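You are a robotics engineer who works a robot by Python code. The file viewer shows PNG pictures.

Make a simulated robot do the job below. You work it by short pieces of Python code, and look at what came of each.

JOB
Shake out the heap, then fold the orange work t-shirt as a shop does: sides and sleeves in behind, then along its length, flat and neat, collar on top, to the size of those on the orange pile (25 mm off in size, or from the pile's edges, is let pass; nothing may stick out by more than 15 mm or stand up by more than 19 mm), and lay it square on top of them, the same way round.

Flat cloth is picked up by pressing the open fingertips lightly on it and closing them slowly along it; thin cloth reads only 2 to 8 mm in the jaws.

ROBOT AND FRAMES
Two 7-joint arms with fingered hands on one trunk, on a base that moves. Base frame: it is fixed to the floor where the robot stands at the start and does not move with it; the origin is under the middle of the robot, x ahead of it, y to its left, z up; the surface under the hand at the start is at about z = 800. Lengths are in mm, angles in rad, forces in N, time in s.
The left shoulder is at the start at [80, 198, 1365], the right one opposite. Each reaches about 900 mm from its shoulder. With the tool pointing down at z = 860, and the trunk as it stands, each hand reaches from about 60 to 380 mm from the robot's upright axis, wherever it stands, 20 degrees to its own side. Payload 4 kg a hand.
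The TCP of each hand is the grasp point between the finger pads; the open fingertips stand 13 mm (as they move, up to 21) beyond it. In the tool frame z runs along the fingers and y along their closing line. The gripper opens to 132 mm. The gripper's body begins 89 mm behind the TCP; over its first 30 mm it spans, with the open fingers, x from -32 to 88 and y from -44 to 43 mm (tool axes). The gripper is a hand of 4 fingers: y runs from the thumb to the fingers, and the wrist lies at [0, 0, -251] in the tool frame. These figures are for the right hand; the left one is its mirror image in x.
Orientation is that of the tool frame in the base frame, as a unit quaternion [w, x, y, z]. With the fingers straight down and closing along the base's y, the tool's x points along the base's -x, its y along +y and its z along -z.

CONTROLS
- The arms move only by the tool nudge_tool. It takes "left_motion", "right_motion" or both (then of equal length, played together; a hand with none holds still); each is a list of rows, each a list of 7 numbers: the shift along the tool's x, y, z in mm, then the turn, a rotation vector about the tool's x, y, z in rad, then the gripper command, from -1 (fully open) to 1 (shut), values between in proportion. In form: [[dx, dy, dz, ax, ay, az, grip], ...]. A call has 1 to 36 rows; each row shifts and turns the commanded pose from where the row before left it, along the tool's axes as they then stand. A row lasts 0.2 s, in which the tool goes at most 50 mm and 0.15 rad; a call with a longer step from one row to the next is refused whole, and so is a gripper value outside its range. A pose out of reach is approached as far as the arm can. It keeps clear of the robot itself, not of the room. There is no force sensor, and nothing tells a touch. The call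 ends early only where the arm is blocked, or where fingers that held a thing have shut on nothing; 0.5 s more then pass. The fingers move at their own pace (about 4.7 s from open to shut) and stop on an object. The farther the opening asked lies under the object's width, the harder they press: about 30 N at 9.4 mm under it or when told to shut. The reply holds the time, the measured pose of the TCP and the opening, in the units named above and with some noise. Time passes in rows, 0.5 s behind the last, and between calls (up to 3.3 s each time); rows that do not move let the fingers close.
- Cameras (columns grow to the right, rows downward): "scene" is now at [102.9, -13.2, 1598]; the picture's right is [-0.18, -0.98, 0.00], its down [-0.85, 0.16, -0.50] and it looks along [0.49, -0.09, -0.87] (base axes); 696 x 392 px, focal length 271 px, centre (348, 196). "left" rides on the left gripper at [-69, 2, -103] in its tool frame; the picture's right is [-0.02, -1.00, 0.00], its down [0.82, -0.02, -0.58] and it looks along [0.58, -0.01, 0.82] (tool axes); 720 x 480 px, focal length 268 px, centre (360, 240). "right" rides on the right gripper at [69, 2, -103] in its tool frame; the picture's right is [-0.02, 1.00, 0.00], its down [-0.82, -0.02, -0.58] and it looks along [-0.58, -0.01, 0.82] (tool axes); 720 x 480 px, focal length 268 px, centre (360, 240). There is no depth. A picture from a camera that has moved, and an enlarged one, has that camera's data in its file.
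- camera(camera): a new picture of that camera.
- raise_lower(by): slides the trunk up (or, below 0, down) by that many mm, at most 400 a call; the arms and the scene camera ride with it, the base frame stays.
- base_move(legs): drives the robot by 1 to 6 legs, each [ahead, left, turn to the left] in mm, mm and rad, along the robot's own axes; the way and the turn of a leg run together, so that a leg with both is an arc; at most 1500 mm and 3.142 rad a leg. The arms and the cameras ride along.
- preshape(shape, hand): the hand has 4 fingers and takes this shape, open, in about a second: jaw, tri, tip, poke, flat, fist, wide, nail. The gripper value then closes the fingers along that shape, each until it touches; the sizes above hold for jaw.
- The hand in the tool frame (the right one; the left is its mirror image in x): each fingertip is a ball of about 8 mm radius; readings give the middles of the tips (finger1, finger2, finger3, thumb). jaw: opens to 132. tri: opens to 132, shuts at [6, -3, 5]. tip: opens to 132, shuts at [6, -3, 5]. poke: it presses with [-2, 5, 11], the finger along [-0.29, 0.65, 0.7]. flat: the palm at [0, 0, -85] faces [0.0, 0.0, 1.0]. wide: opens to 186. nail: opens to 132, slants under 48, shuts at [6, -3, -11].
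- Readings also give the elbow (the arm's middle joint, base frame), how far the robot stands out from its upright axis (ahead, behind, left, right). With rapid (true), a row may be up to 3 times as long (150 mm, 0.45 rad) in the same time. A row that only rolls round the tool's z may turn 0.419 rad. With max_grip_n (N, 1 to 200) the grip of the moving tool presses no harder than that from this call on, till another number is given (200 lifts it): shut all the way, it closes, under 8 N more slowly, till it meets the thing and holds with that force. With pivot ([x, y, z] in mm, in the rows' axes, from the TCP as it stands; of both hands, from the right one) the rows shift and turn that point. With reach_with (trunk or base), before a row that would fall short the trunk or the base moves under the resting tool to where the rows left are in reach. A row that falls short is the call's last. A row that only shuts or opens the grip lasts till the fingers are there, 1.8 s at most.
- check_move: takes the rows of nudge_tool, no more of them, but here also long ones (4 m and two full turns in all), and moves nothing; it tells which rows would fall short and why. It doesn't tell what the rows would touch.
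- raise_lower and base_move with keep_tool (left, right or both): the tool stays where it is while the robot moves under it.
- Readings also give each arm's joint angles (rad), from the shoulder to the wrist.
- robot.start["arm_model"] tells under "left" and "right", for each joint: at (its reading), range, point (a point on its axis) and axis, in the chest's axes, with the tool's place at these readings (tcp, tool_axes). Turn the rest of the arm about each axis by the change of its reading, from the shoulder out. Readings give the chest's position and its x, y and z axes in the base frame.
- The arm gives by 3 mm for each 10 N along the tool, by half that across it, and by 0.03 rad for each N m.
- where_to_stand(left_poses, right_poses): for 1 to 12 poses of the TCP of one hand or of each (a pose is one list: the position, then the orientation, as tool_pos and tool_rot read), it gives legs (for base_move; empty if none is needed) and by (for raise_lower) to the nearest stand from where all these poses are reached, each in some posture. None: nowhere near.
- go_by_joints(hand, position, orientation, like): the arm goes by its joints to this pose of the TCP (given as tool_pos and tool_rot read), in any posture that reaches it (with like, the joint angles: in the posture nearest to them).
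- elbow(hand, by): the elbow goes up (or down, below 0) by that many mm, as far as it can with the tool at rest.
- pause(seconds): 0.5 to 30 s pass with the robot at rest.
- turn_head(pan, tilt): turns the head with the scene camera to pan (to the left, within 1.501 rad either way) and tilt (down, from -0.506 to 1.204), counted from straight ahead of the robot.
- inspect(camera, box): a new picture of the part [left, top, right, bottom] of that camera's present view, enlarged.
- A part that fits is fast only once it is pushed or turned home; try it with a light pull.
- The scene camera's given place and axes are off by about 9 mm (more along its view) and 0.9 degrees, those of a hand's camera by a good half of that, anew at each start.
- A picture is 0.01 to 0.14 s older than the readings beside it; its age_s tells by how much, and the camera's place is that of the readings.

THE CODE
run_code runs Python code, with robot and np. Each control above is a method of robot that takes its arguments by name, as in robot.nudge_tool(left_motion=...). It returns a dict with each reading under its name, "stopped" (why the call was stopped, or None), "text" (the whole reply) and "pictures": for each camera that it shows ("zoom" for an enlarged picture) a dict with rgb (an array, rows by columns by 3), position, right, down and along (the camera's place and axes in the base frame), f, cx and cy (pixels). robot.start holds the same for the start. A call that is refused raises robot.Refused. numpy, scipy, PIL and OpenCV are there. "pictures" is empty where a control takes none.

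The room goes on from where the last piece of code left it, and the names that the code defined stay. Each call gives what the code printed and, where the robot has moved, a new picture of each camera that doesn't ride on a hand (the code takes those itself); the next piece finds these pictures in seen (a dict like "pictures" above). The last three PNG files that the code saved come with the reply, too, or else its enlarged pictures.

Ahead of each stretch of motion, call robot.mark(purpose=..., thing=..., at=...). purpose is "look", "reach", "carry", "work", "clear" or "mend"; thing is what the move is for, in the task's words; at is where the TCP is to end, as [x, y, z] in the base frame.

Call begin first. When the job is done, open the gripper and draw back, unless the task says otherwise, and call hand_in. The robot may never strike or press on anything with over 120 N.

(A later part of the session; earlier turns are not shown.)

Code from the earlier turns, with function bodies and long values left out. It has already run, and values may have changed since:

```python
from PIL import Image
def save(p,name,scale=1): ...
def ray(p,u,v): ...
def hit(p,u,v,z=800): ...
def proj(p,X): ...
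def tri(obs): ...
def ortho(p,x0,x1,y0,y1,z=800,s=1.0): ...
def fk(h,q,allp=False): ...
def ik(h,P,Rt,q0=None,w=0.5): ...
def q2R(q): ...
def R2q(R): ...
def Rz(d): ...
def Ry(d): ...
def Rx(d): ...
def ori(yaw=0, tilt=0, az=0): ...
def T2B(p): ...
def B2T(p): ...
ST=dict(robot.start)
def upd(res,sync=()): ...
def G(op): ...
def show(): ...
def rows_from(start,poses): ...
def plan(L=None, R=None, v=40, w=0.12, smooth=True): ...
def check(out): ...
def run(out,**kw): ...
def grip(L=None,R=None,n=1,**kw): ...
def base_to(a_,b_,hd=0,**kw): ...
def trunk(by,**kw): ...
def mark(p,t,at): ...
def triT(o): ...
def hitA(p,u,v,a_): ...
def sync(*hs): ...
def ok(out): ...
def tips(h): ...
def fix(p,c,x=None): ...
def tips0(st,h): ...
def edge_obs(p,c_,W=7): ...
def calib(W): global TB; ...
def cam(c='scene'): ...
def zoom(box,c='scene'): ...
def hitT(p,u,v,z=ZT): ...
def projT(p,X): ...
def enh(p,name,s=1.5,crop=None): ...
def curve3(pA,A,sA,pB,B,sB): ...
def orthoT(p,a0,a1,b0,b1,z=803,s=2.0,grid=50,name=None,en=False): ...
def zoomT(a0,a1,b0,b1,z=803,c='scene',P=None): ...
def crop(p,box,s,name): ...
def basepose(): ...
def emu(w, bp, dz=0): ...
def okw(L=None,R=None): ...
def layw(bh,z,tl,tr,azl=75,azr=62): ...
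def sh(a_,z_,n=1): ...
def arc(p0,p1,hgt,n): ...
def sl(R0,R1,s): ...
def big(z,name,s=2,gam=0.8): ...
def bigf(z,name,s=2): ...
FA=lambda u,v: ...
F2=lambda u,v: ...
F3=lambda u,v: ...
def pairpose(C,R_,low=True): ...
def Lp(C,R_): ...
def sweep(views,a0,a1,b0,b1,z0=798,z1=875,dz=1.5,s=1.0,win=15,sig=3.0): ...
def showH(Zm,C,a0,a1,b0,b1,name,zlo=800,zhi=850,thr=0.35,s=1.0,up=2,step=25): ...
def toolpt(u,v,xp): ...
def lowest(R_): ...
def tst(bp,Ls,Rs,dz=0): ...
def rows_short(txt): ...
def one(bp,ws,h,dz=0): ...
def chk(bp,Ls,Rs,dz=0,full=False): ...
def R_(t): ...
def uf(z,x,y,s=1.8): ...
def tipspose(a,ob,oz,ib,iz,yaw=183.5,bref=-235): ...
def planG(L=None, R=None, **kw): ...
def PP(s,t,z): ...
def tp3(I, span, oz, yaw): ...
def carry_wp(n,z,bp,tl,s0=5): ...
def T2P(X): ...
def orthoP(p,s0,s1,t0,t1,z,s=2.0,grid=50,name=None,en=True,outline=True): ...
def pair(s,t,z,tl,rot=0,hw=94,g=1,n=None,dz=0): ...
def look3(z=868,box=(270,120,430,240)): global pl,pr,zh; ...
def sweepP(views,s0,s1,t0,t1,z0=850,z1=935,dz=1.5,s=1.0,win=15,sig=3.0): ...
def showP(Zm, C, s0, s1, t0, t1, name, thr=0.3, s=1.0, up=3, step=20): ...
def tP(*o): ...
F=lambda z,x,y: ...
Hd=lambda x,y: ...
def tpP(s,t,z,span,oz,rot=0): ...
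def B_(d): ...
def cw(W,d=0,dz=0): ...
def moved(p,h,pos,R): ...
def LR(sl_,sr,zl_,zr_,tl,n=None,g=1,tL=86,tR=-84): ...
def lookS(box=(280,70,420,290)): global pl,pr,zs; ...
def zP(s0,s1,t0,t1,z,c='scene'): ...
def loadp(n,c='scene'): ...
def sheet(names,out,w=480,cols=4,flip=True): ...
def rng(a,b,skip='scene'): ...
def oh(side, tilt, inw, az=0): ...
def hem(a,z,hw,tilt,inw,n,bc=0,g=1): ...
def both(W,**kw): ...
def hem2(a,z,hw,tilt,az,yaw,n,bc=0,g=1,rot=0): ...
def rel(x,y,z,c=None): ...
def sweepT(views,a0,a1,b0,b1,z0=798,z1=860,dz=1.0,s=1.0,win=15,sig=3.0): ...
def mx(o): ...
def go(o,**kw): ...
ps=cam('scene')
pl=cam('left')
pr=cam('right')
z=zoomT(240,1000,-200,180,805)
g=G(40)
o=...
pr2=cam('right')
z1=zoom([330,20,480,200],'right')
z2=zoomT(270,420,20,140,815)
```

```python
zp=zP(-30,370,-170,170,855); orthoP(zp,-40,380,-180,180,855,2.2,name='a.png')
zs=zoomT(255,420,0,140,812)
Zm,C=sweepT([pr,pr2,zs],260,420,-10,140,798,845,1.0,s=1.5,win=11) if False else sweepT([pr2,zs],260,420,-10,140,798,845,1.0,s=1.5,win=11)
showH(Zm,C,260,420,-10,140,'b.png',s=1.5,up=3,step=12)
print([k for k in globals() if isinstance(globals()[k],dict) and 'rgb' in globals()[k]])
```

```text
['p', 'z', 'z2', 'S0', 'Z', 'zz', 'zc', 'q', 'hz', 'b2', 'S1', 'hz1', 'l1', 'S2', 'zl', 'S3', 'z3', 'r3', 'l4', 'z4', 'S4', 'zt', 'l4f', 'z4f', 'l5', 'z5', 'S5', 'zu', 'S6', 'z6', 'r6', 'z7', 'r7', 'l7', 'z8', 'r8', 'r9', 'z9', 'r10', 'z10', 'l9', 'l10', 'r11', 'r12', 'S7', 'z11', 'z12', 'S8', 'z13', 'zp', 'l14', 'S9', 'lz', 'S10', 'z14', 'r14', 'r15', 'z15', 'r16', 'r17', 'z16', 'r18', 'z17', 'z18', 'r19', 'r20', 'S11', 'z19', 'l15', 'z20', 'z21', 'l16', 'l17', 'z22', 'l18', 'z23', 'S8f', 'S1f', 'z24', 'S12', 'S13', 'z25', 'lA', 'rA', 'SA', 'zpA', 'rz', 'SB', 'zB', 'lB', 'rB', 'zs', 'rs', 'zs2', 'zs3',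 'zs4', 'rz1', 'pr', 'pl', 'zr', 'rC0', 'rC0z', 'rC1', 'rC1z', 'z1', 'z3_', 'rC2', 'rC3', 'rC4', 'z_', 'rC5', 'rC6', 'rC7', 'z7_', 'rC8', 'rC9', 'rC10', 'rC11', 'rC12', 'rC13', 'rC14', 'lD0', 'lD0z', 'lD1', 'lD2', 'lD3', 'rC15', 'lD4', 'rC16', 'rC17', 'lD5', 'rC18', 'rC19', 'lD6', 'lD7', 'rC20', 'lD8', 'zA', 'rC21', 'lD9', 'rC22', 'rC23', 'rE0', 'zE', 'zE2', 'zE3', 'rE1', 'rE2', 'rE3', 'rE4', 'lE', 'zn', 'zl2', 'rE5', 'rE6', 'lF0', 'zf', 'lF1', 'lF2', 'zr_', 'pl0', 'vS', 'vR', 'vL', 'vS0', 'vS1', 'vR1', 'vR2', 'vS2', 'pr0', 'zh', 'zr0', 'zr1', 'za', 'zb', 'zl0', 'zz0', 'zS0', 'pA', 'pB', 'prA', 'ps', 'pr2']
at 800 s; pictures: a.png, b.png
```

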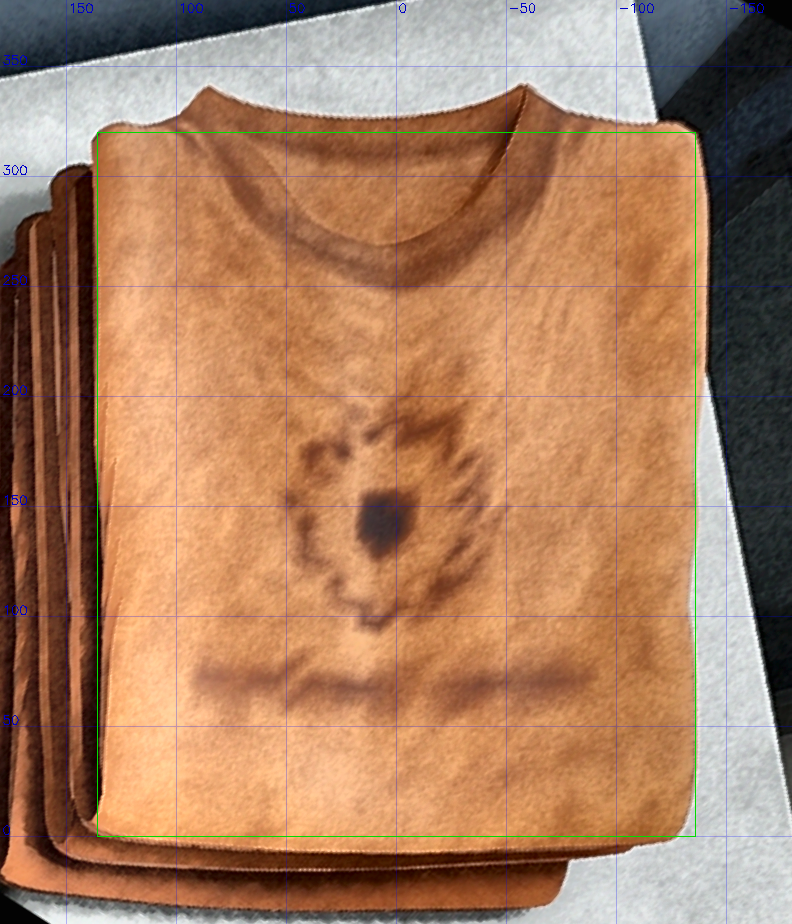

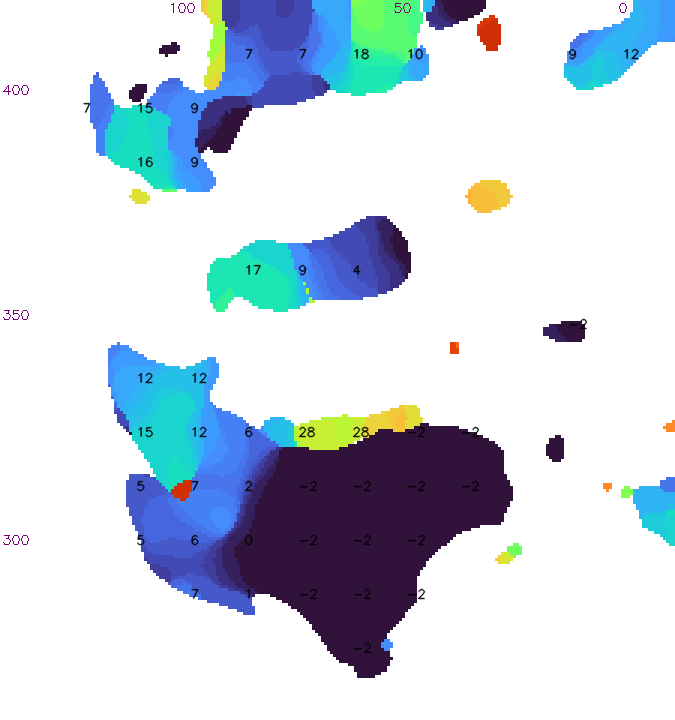

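```python
print({k:v for k,v in ST.items() if 'stand' in k or 'out' in k})
def H2(a,z,tl,g=1,n=1,bL=82,bR=-108,aL=0,aR=0,zL=0,zR=0):
    R_=ori(90,tl,0); return (np.array([a+aL,bL,z+zL],float),R_,g,n),(np.array([a+aR,bR,z+zR],float),R_,g,n)
def ck(bp,W,ch):
    return chk(bp,[w[0] for w in W],[w[1] for w in W],dz=ch-1336)
for ch in(1280,1250,1230,1210):
    for tl in(0,4,8):
        print(ch,tl,ck((245,-13,0),[H2(800,930,10),H2(900,880,tl+5),H2(937,850,tl),H2(937,816,tl)],ch))
```

```text
{'stands out': [660.0, 280.0, 340.0, 310.0], "right joints allow a turn about the tool's z of": [3.142, -3.316], "left joints allow a turn about the tool's z of": [4.363, -1.745], 'right hand out of reach, approached as far as the arm can': 'row 1'}
1280 0 L[4|the arm is stretched|22,0.00] R[4|the arm is stretched|20,0.00] 
1280 4 ok
1280 8 ok
1250 0 ok
1250 4 ok
1250 8 ok
1230 0 ok
1230 4 ok
1230 8 ok
1210 0 ok
1210 4 ok
1210 8 ok
at 800 s; pictures: scene
```

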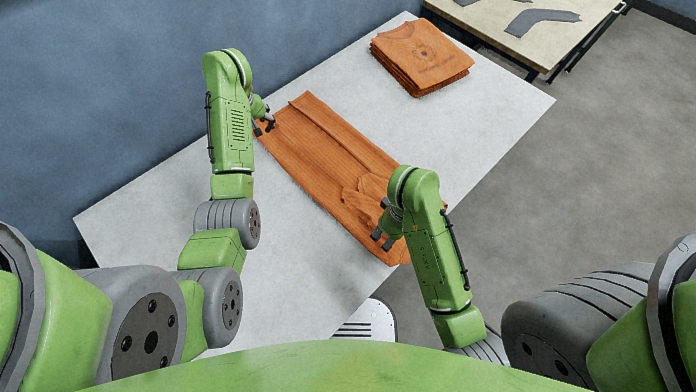

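```python
for ch in(1250,1230,1210):
    for a_ in(937,945):
        print(ch,a_,[ck((245,-13,0),[H2(800,930,10),H2(900,880,tl+5),H2(a_,850,tl),H2(a_,816,tl)],ch) for tl in(0,-3,-6)])
P1=[H2(800,930,10),H2(930,816,0),H2(880,885,5),H2(800,965,10),H2(720,1040,18),H2(650,1080,25)]
for ch in(1240,1334):
  print('first',ch,ck((245,-13,0),P1,ch))
  for ba in(100,50,0,-50,-100):
    print(ch,ba,ck((ba,-13,0),[H2(650-(245-ba)+60,1080,25),H2(520,1065,30),H2(430,995,35),H2(360,915,40),H2(312,840,45),H2(280,880,45)],ch))
for ch in(1240,1334):
  for ba in(245,150,50,0):
    print('foldpinch',ch,ba,[ck((ba,-13,0),[H2(560,930,10),H2(612,870,tl),H2(612,822,tl)],ch) for tl in(0,-10,-18,-28)])
```

```text
1250 937 ['ok', 'L[3, 4|the arm is stretched|5,0.00] R[4|the arm is stretched|35,0.00] ', 'L[3, 4|the arm is stretched|12,0.02] R[3, 4|the arm is stretched|12,0.02] ']
1250 945 ['L[4|the arm is stretched|22,0.00] R[4|the arm is stretched|19,0.00] ', 'L[3, 4|the arm is stretched|8,0.02] R[3, 4|the arm is stretched|8,0.02] ', 'L[3, 4|the arm is stretched|18,0.04] R[3, 4|the arm is stretched|18,0.04] ']
1230 937 ['ok', 'L[4|the arm is stretched|23,0.00] R[4|the arm is stretched|20,0.00] ', 'L[3, 4|the arm is stretched|9,0.02] R[3, 4|the arm is stretched|9,0.02] ']
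1230 945 ['ok', 'L[3, 4|the arm is stretched|6,0.02] R[3, 4|the arm is stretched|5,0.00] ', 'L[3, 4|the arm is stretched|15,0.02] R[3, 4|the arm is stretched|15,0.02] ']
1210 937 ['ok', 'ok', 'L[3, 4|the arm is stretched|8,0.02] R[3, 4|the arm is stretched|8,0.02] ']
1210 945 ['ok', 'L[3, 4|the arm is stretched|4,0.00] R[4|the arm is stretched|35,0.00] ', 'L[3, 4|the arm is stretched|14,0.02] R[3, 4|the arm is stretched|13,0.02] ']
first 1240 L[5, 6|joint 3, 6|35,0.04] R[5, 6|joint 3, 6|36,0.04] 
1240 100 L[1, 2, 5, 6|joint 3, 6|42,0.24] R[1, 2, 5, 6|joint 3, 6|106,0.30] 
1240 50 L[1|joint 3, 6|42,0.24] R[1|joint 3, 6|106,0.30] 
1240 0 L[1|joint 3, 6|42,0.24] R[1|joint 3, 6|106,0.30] 
1240 -50 L[1|joint 3, 6|42,0.24] R[1, 2|joint 3, 6|106,0.30] 
1240 -100 L[1|joint 3, 6|42,0.24] R[1, 2|joint 3, 6|106,0.30] 
first 1334 L[2|the arm is stretched|18,0.02] R[2|the arm is stretched|18,0.02] 
1334 100 L[5, 6|joint 1|19,0.02] R[5, 6|joint 1|20,0.02] 
1334 50 ok
1334 0 ok
1334 -50 ok
1334 -100 ok
foldpinch 1240 245 ['ok', 'L[2|joint 3, 6|41,0.19] R[2|joint 3, 6|42,0.19] ', 'L[2|joint 3, 6|58,0.37] R[2|joint 3, 6|58,0.37] ', 'L[2, 3|joint 3, 6|67,0.56] R[2, 3|joint 3, 6|67,0.56] ']
foldpinch 1240 150 ['ok', 'ok', 'ok', 'L[2|joint 3, 6|60,0.52] R[2|joint 3, 6|60,0.52] ']
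foldpinch 1240 50 ['ok', 'ok', 'ok', 'ok']
foldpinch 1240 0 ['ok', 'ok', 'ok', 'L[2, 3|the arm is stretched|12,0.10] R[2, 3|the arm is stretched|11,0.09] ']
foldpinch 1334 245 ['ok', 'ok', 'ok', 'ok']
foldpinch 1334 150 ['ok', 'ok', 'ok', 'ok']
foldpinch 1334 50 ['ok', 'ok', 'ok', 'L[2, 3|the arm is stretched|4,0.04] R[2, 3|the arm is stretched|4,0.04] ']
foldpinch 1334 0 ['ok', 'ok', 'L[2, 3|the arm is stretched|5,0.04] R[2, 3|the arm is stretched|5,0.04] ', 'L[2, 3|the arm is stretched|20,0.17] R[2, 3|the arm is stretched|20,0.17] ']
at 800 s; pictures: scene
```

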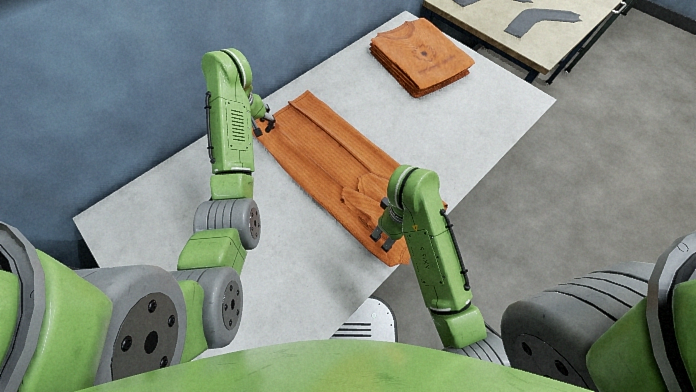

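```python
hd=basepose()[2]; g=G(34)
mark('reach','hem corners of the t-shirt',[937,80,815])
Rq=ori(90+hd,10,hd)
o=planG(L=[(rel(610,93,1005),Rq,g,16)],R=[(rel(610,-93,1005),Rq,g,16)])
print(ok(o),mx(o))
if go(o):
    base_to(245,-12,0); show()
    trunk(1236-ST['chest'][2] if 'chest' in ST and np.ndim(ST['chest'])==1 else -100); show()
```

```text
(True, '') {'left': (12, np.float64(0.13)), 'right': (20, np.float64(0.051))}
t 803.5 stopped None base T [200.19 366.75] hdg -44.6 chest z 1332.7
left T [ 700.41    4.1  1004.9 ] cmd [ 699.42    4.19 1005.  ] z [ 0.12 -0.12 -0.99] y [-0.7   0.69 -0.17] open 34.6 q [-0.215, 0.225, 1.011, 0.806, 2.208, 2.382, -0.696] elb [ 509.49  278.55 1148.  ]
right T [ 570.14 -128.66 1005.3 ] cmd [ 568.71 -128.14 1005.  ] z [ 0.13 -0.12 -0.98] y [-0.7   0.69 -0.17] open 34.6 q [-0.208, 0.22, 1.014, 0.813, 2.204, 2.386, -0.705] elb [ 292.86   59.39 1147.  ]
t 806.7 stopped None base T [242.15 -10.78] hdg -0.4 chest z 1332.8
left T [ 853.41   73.94 1004.9 ] cmd [ 853.41   73.94 1004.9 ] z [ 0.17 -0.01 -0.99] y [-0.99  0.01 -0.17] open 34.6 q [-0.213, 0.222, 1.012, 0.808, 2.208, 2.384, -0.698] elb [ 524.69  138.68 1148.  ]
right T [ 852.44 -112.83 1005.  ] cmd [ 852.44 -112.83 1005.  ] z [ 0.18 -0.   -0.98] y [-0.98  0.01 -0.18] open 34.6 q [-0.208, 0.218, 1.014, 0.815, 2.204, 2.386, -0.705] elb [ 522.65 -169.39 1147.  ]
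t 808.4 stopped None base T [242.15 -10.78] hdg -0.4 chest z 1234.7
left T [852.9   74.19 905.6 ] cmd [852.9   74.19 905.6 ] z [ 0.17 -0.   -0.98] y [-0.98  0.   -0.17] open 34.6 q [-0.215, 0.223, 1.002, 0.819, 2.21, 2.382, -0.696] elb [ 524.69  138.68 1048.  ]
right T [ 851.92 -112.27  906.  ] cmd [ 851.92 -112.27  906.  ] z [ 0.18 -0.   -0.98] y [-0.98  0.01 -0.18] open 34.6 q [-0.208, 0.222, 0.998, 0.827, 2.203, 2.388, -0.705] elb [ 522.65 -169.39 1047.  ]
at 808 s; pictures: scene
```

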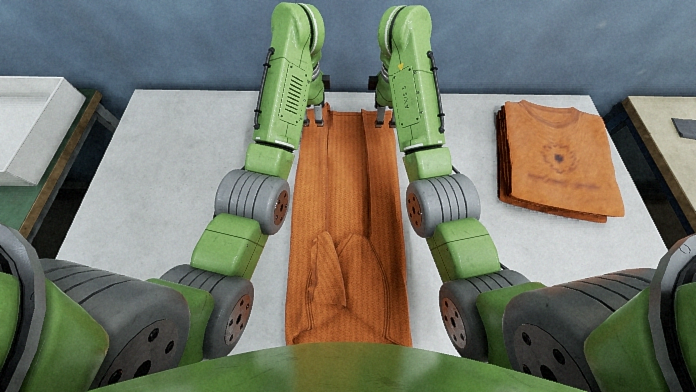

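```python
pl0=cam('left'); pr0=cam('right')
W=[H2(925,862,3,g,4,bL=80,bR=-104)]
go(both(W))
pl=cam('left'); pr=cam('right')
Image.fromarray(np.hstack([pl['rgb'],pr['rgb']]).astype('uint8')).save('h.png')
Image.fromarray(np.vstack([orthoT(q,860,1000,-190,160,808,3,grid=25,en=True) for q in(pl,pr)])).save('o.png')
Zl,Cl=sweepT([pl0,pl],860,980,-60,150,798,845,1.0,s=1.0,win=11); Zr,Cr=sweepT([pr0,pr],860,980,-180,30,798,845,1.0,s=1.0,win=11)
showH(Zl,Cl,860,980,-60,150,'a.png',up=4,step=12); showH(Zr,Cr,860,980,-180,30,'b.png',up=4,step=12)
Image.fromarray(np.vstack([np.array(Image.open(n)) for n in('a.png','b.png')])).save('c.png')
Image.open('h.png').save('h.png'); Image.open('o.png').save('o.png')
```

```text
t 809.8 stopped None base T [242.15 -10.78] hdg -0.4 chest z 1234.8
left T [925.36  79.71 861.8 ] cmd [925.  80. 862.] z [ 0.05  0.   -1.  ] y [-1.   -0.   -0.05] open 34.6 q [-0.169, 0.778, 0.471, 0.501, 2.419, 2.094, -0.538] elb [ 607.    133.67 1096.  ]
right T [ 925.2  -104.55  861.4 ] cmd [ 925. -104.  862.] z [ 0.05 -0.   -1.  ] y [-1.    0.   -0.05] open 34.6 q [-0.187, 0.798, 0.447, 0.499, 2.421, 2.082, -0.525] elb [ 605.98 -159.21 1098.  ]
at 810 s; pictures: scene, c.png, h.png, o.png
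```

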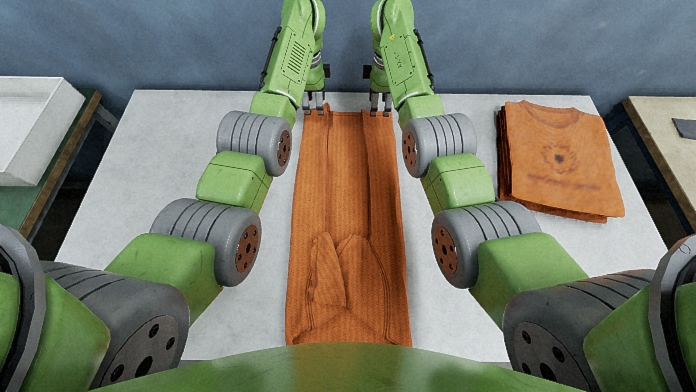

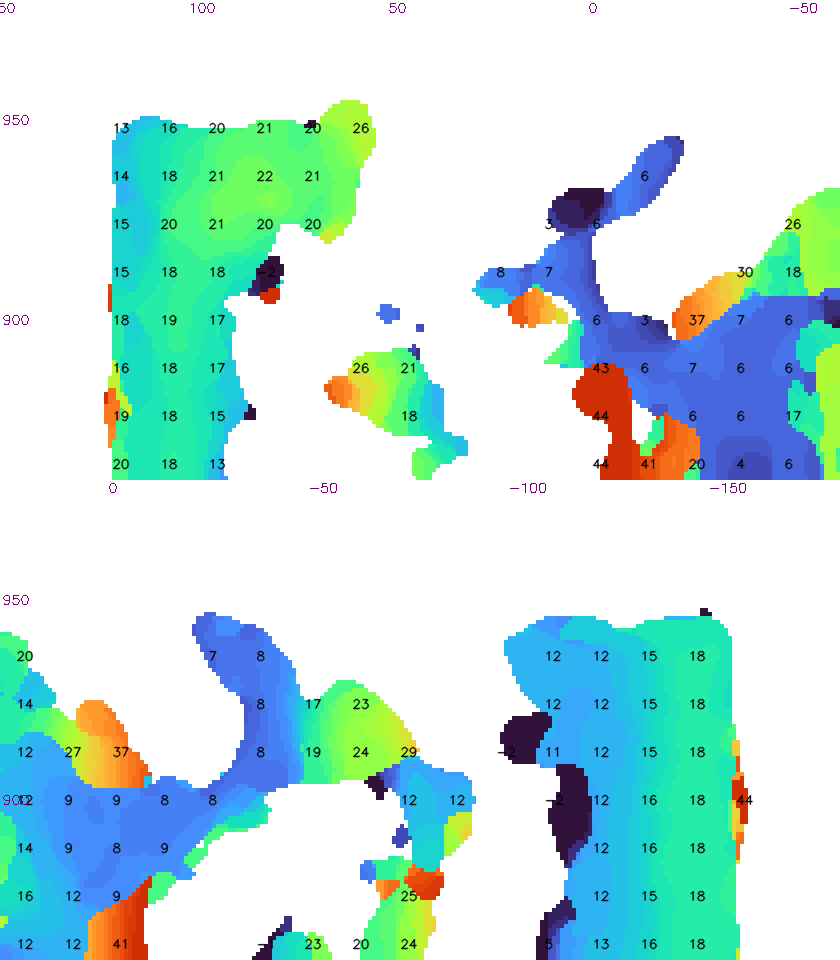

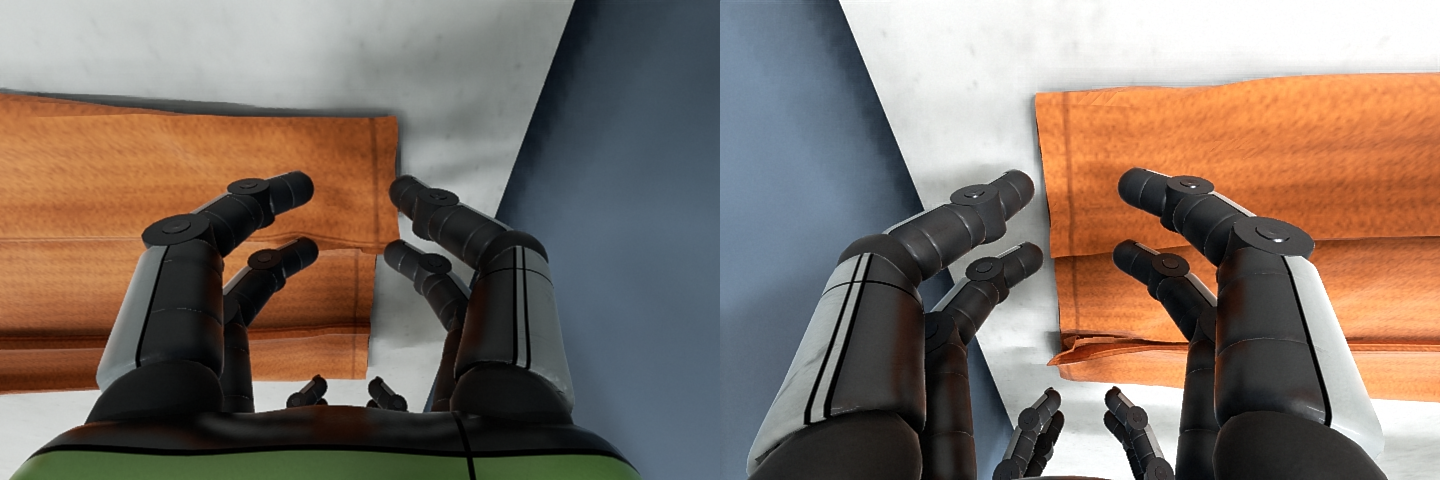

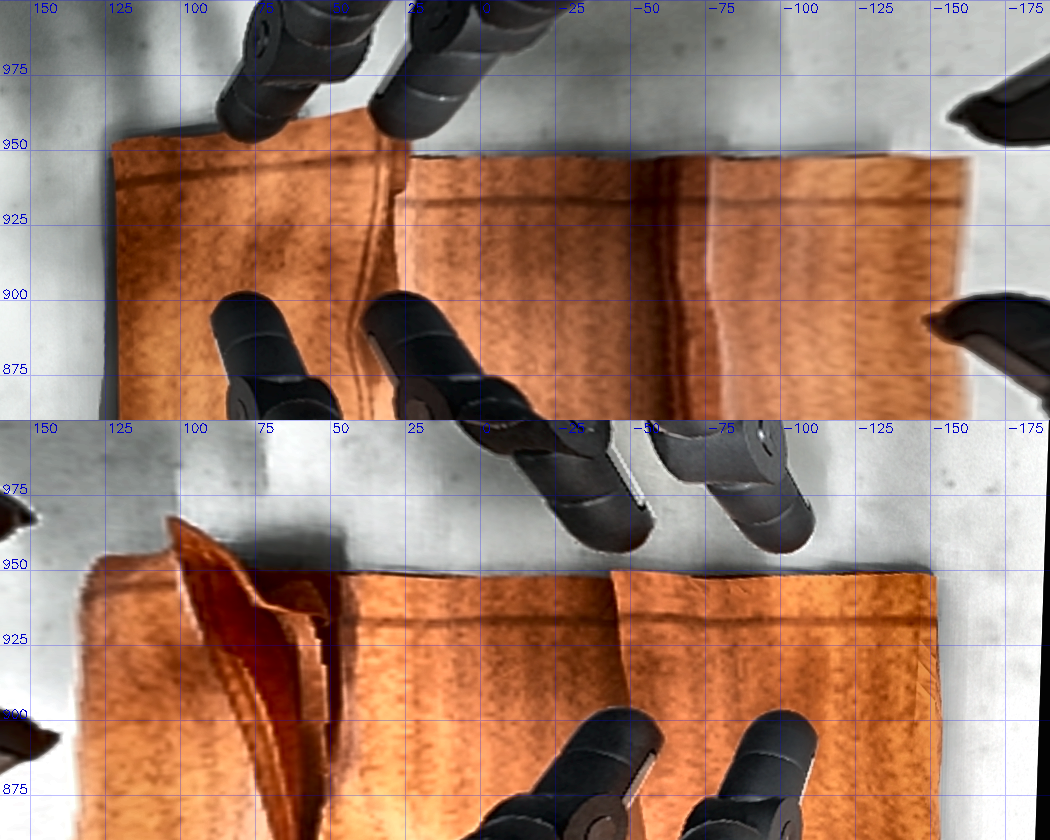

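```python
kw=dict(bL=83,bR=-104,aL=3)
g40=G(40)
W=[H2(936,835,0.5,g40,2,**kw),H2(936,820,0,g40,1,**kw),H2(936,815.3,0,g40,1,**kw),H2(936,815.3,0,g40,1,**kw)]
o=both(W,smooth=False); print(ok(o))
go(o)
pl=cam('left'); pr=cam('right')
Image.fromarray(np.hstack([pl['rgb'],pr['rgb']]).astype('uint8')).save('h.png')
```

```text
(True, '')
t 811.3 stopped None base T [242.05 -10.81] hdg -0.4 chest z 1232.0
left T [941.32  82.56 817.3 ] cmd [939.   83.  815.3] z [-0. -0. -1.] y [-1. -0.  0.] open 40.6 q [-0.157, 1.216, -0.066, 0.318, 2.595, 1.768, -0.384] elb [ 643.72  131.73 1138.  ]
right T [ 937.78 -103.53  817.1 ] cmd [ 936.  -104.   815.3] z [-0.  0. -1.] y [-1.  0.  0.] open 40.2 q [-0.178, 1.211, -0.058, 0.311, 2.595, 1.768, -0.374] elb [ 640.71 -155.49 1138.  ]
at 811 s; pictures: scene, h.png
```

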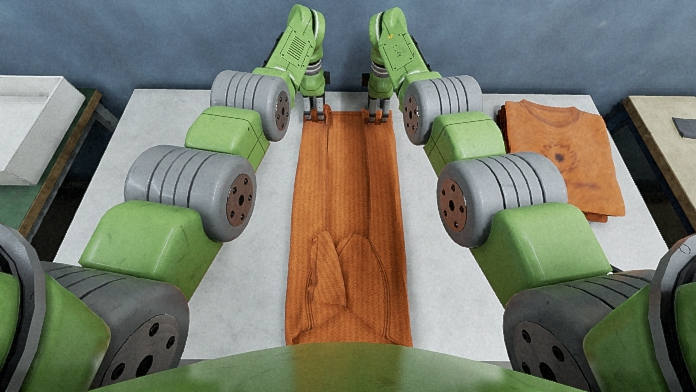

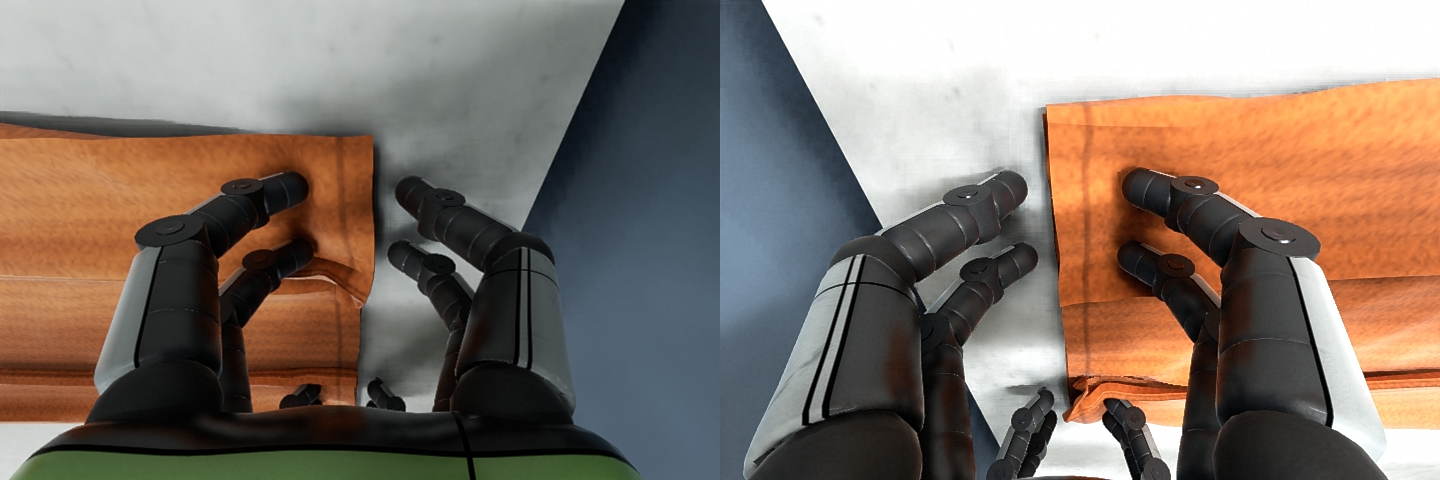

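```python
W=[H2(922,814.2,0,G(6),7,**kw),H2(921,814.8,0,1,2,**kw),H2(921,815,0,1,2,**kw)]
o=planG(L=[w[0] for w in W],R=[w[1] for w in W],smooth=False)
go(o)
pl=cam('left'); pr=cam('right'); h1=np.hstack([pl['rgb'],pr['rgb']])
mark('work','hem of the t-shirt (fold along its length)',[318,83,840])
go(both([H2(917,828,1,1,2,**kw),H2(900,855,3,1,2,**kw)],smooth=False))
pl=cam('left'); pr=cam('right')
Image.fromarray(np.vstack([h1,np.hstack([pl['rgb'],pr['rgb']])]).astype('uint8')).save('h.png')
z=zoomT(780,980,-190,160,830); big(z,'z.png',1.6)
```

```text
t 814.4 stopped None base T [242.15 -10.78] hdg -0.4 chest z 1235.1
left T [926.64  82.7  815.7 ] cmd [924.  83. 815.] z [ 0.  0. -1.] y [-1. -0.  0.] open 8.8 q [-0.161, 0.941, 0.208, 0.44, 2.515, 1.93, -0.456] elb [ 621.86  133.59 1100.  ]
right T [ 923.07 -103.6   815.9 ] cmd [ 921. -104.  815.] z [ 0.  0. -1.] y [-1.  0. -0.] open 9.1 q [-0.183, 0.934, 0.227, 0.422, 2.52, 1.923, -0.443] elb [ 618.3  -158.06 1102.  ]
t 816.4 stopped None base T [242.05 -10.81] hdg -0.4 chest z 1235.1
left T [902.97  83.72 854.  ] cmd [903.  83. 855.] z [ 0.05 -0.   -1.  ] y [-1.   -0.   -0.05] open 7.0 q [-0.168, 0.627, 0.562, 0.623, 2.363, 2.19, -0.595] elb [ 586.7   137.14 1070.  ]
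right T [ 899.73 -103.85  855.1 ] cmd [ 900. -104.  855.] z [ 0.05  0.   -1.  ] y [-1.    0.   -0.05] open 8.8 q [-0.192, 0.625, 0.585, 0.592, 2.372, 2.178, -0.576] elb [ 583.57 -161.78 1074.  ]
at 817 s; pictures: scene, h.png, z.png
```

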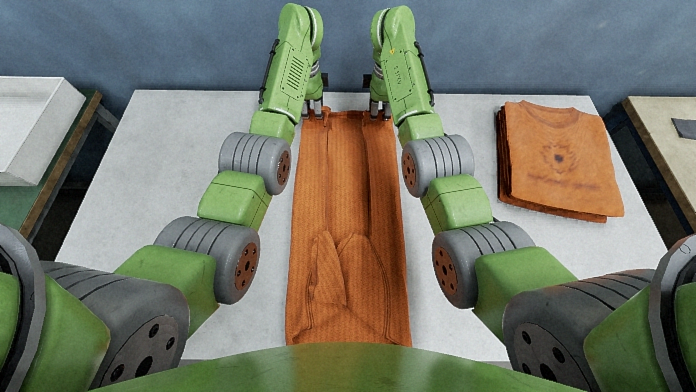

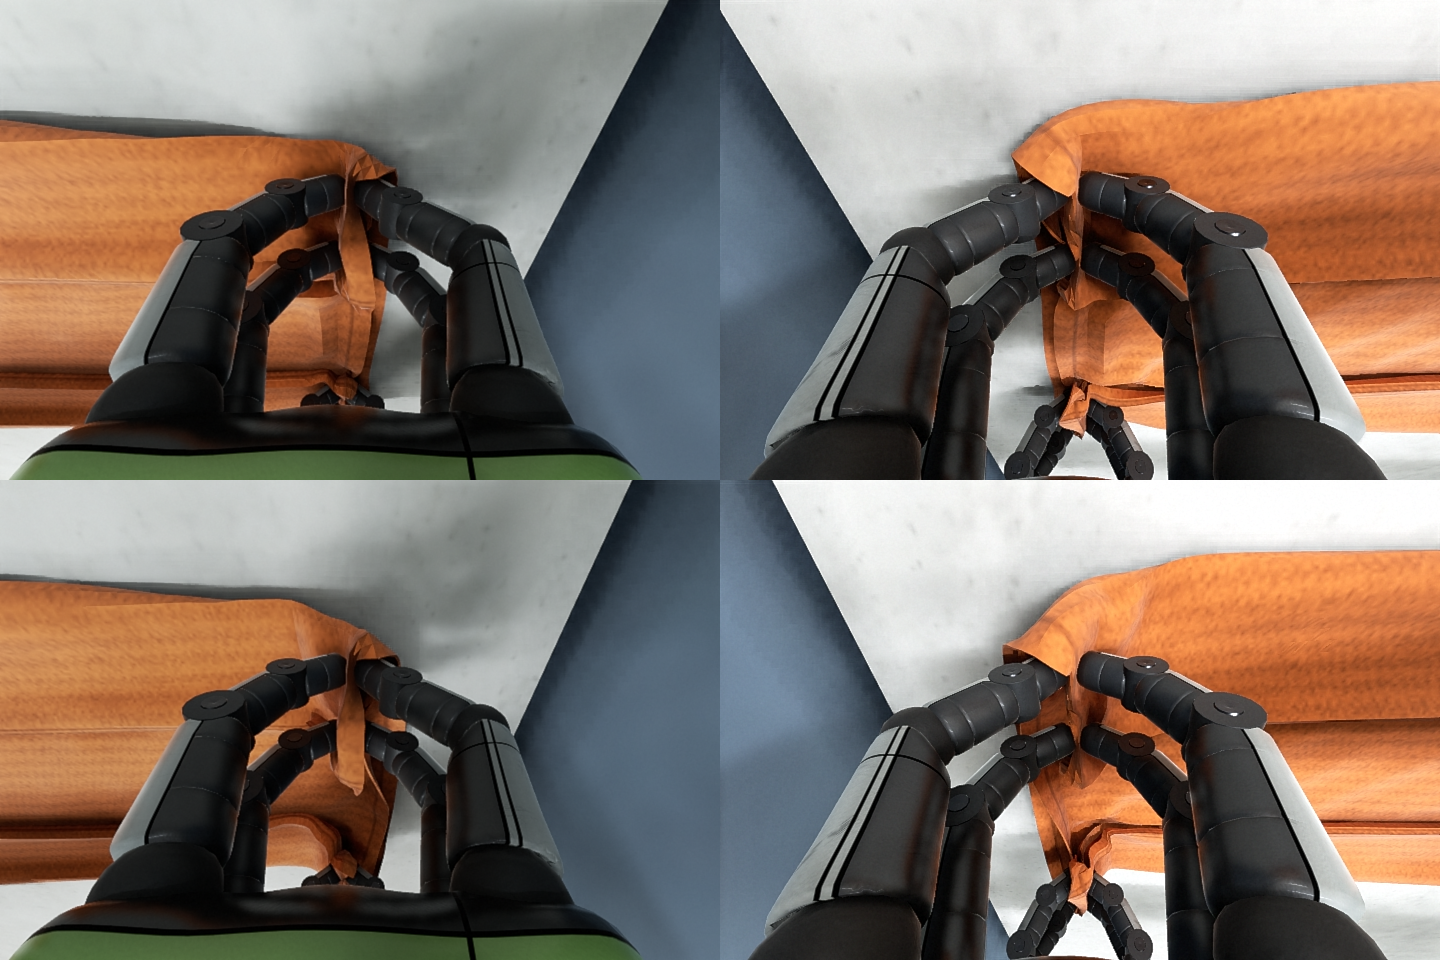

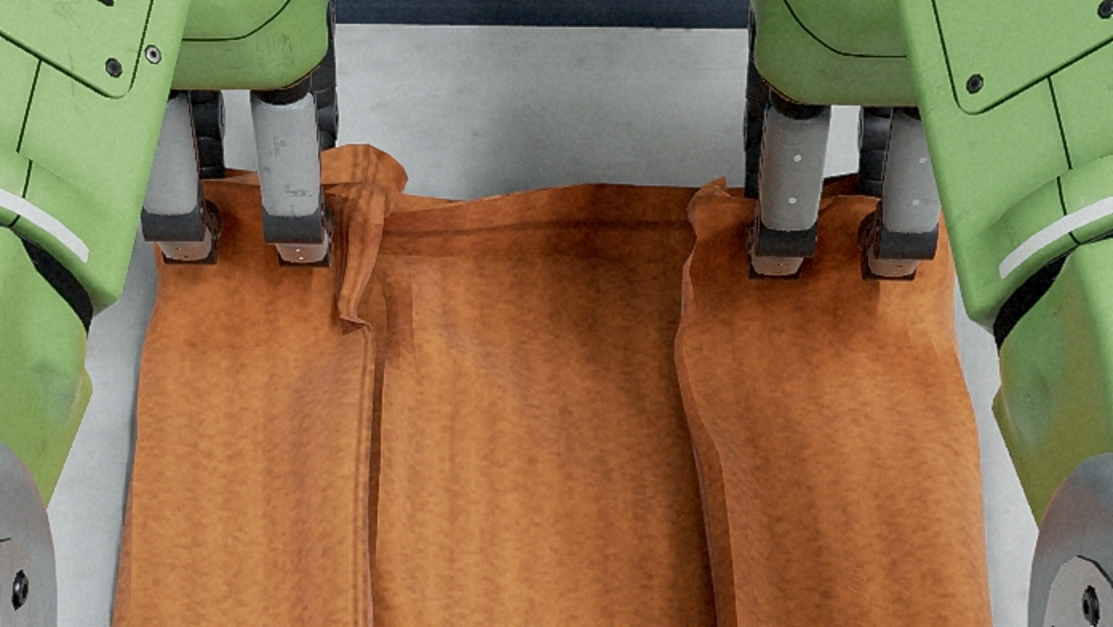

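```python
a1=zoom([270,110,450,230],'left'); a2=zoom([270,320,450,440],'left'); b1=zoom([270,110,450,230],'right'); b2=zoom([270,320,450,440],'right')
Image.fromarray(np.vstack([np.hstack([a1['rgb'],b1['rgb']]),np.hstack([a2['rgb'],b2['rgb']])]).astype('uint8')).save('h.png')
```

```text
at 817 s; pictures: h.png
```

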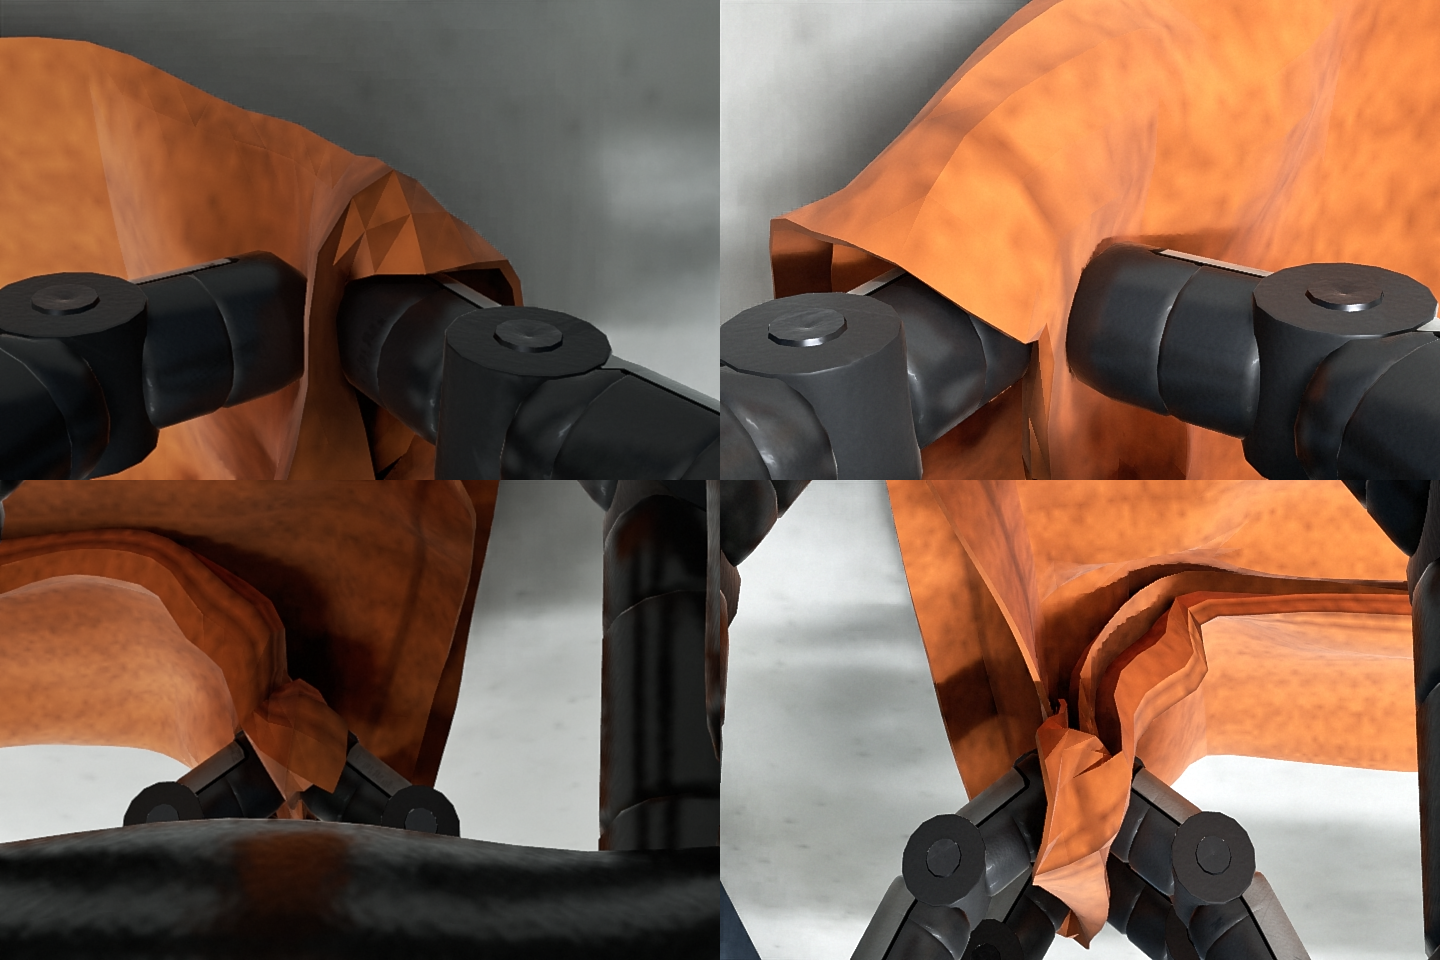

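```python
kw=dict(bL=83,bR=-104,aL=2)
o=both([H2(850,900,7,1,3,**kw),H2(775,945,14,1,4,**kw)])
if go(o):
    pl=cam('left'); pr=cam('right'); h1=np.hstack([pl['rgb'],pr['rgb']])
    trunk(100); show()
    pl=cam('left'); pr=cam('right')
    Image.fromarray(np.vstack([h1,np.hstack([pl['rgb'],pr['rgb']])]).astype('uint8')).save('h.png')
    z=zoom([250,60,450,380]); big(z,'z.png',1.6)
```

```text
t 818.6 stopped None base T [242.15 -10.78] hdg -0.4 chest z 1235.1
left T [777.03  83.79 943.6 ] cmd [777.  83. 945.] z [ 0.24 -0.   -0.97] y [-0.97 -0.   -0.24] open 7.0 q [-0.241, -0.201, 1.382, 1.014, 2.044, 2.567, -0.819] elb [ 453.65  150.83 1040.  ]
right T [ 775.19 -104.13  944.4 ] cmd [ 775. -104.  945.] z [ 0.24 -0.   -0.97] y [-0.97  0.   -0.24] open 8.8 q [-0.272, -0.183, 1.363, 1.019, 2.026, 2.578, -0.81] elb [ 453.47 -174.61 1040.  ]
t 820.7 stopped None base T [242.05 -10.81] hdg -0.4 chest z 1329.8
left T [ 776.93   83.76 1044.1 ] cmd [ 776.93   83.76 1044.1 ] z [ 0.24 -0.   -0.97] y [-0.97 -0.   -0.24] open 7.0 q [-0.241, -0.206, 1.422, 0.976, 2.051, 2.562, -0.815] elb [ 453.65  150.83 1141.  ]
right T [ 774.68 -103.89 1044.5 ] cmd [ 774.68 -103.89 1044.5 ] z [ 0.24  0.   -0.97] y [-0.97  0.   -0.24] open 8.8 q [-0.274, -0.194, 1.414, 0.974, 2.037, 2.566, -0.801] elb [ 452.53 -174.94 1141.  ]
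at 822 s; pictures: scene, h.png, z.png
```

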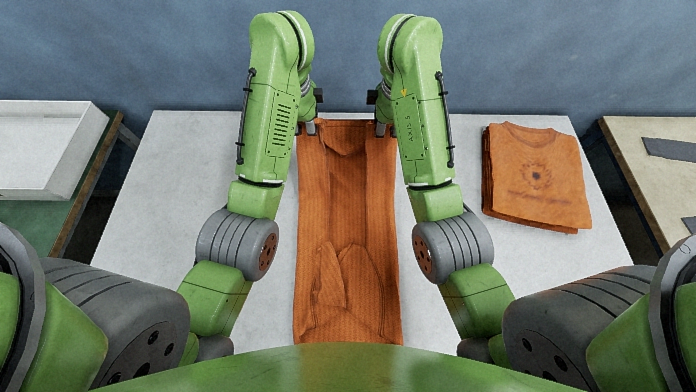

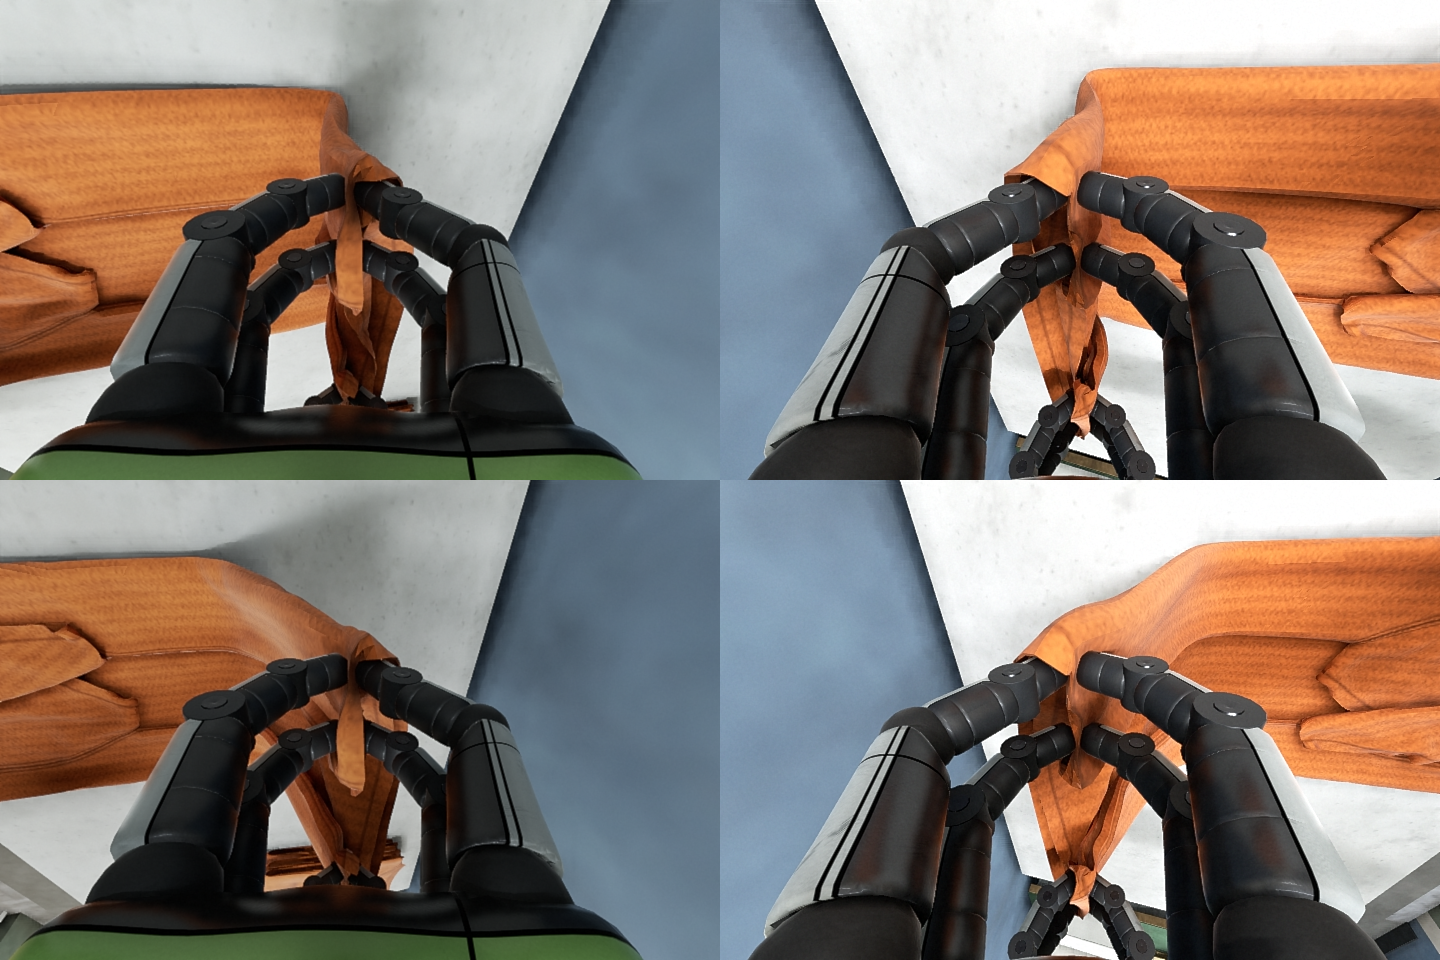

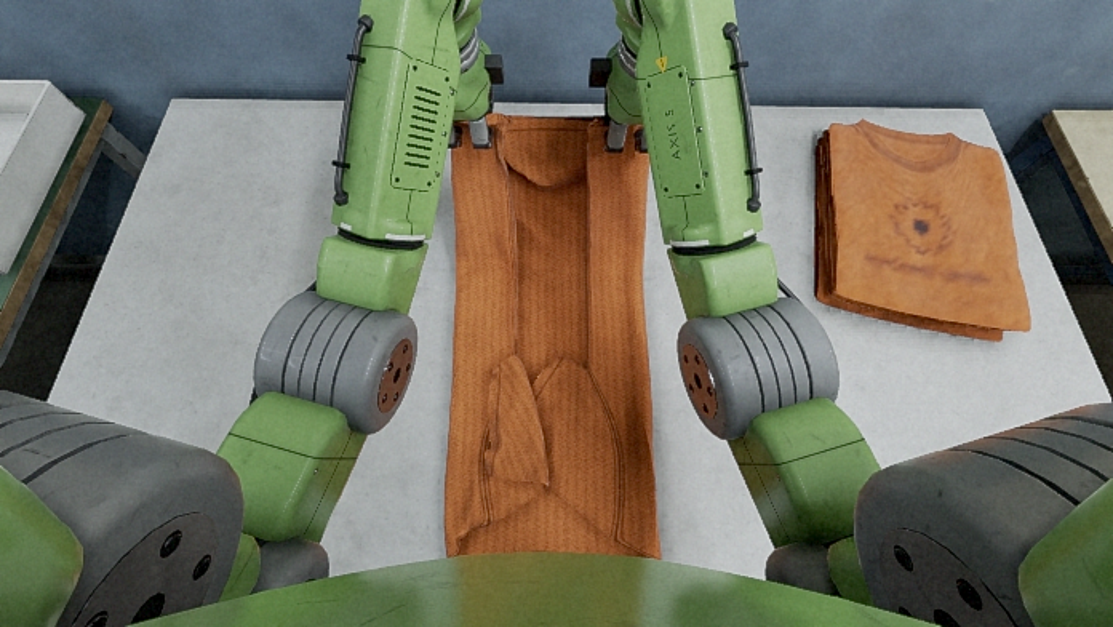

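```python
base_to(55,-12,0); show()
pl=cam('left'); pr=cam('right')
Image.fromarray(np.hstack([pl['rgb'],pr['rgb']]).astype('uint8')).save('h.png')
z=zoomT(230,700,-200,170,805); big(z,'z.png',1.6)
zS1=zoomT(240,520,-180,150,805); orthoT(zS1,230,520,-190,160,807,3,grid=25,name='o.png',en=True)
```

```text
t 823.8 stopped None base T [ 49.61 -15.12] hdg 0.3 chest z 1329.8
left T [ 585.16   86.9  1044.8 ] cmd [ 585.16   86.9  1044.8 ] z [ 0.24 -0.   -0.97] y [-0.97 -0.01 -0.24] open 7.0 q [-0.243, -0.209, 1.421, 0.983, 2.053, 2.557, -0.812] elb [ 262.61  151.58 1140.  ]
right T [ 584.65 -100.88 1045.7 ] cmd [ 584.65 -100.88 1045.7 ] z [ 0.24  0.   -0.97] y [-0.97 -0.01 -0.24] open 8.8 q [-0.272, -0.197, 1.412, 0.981, 2.039, 2.564, -0.799] elb [ 264.65 -174.15 1141.  ]
at 825 s; pictures: scene, h.png, z.png, o.png
```

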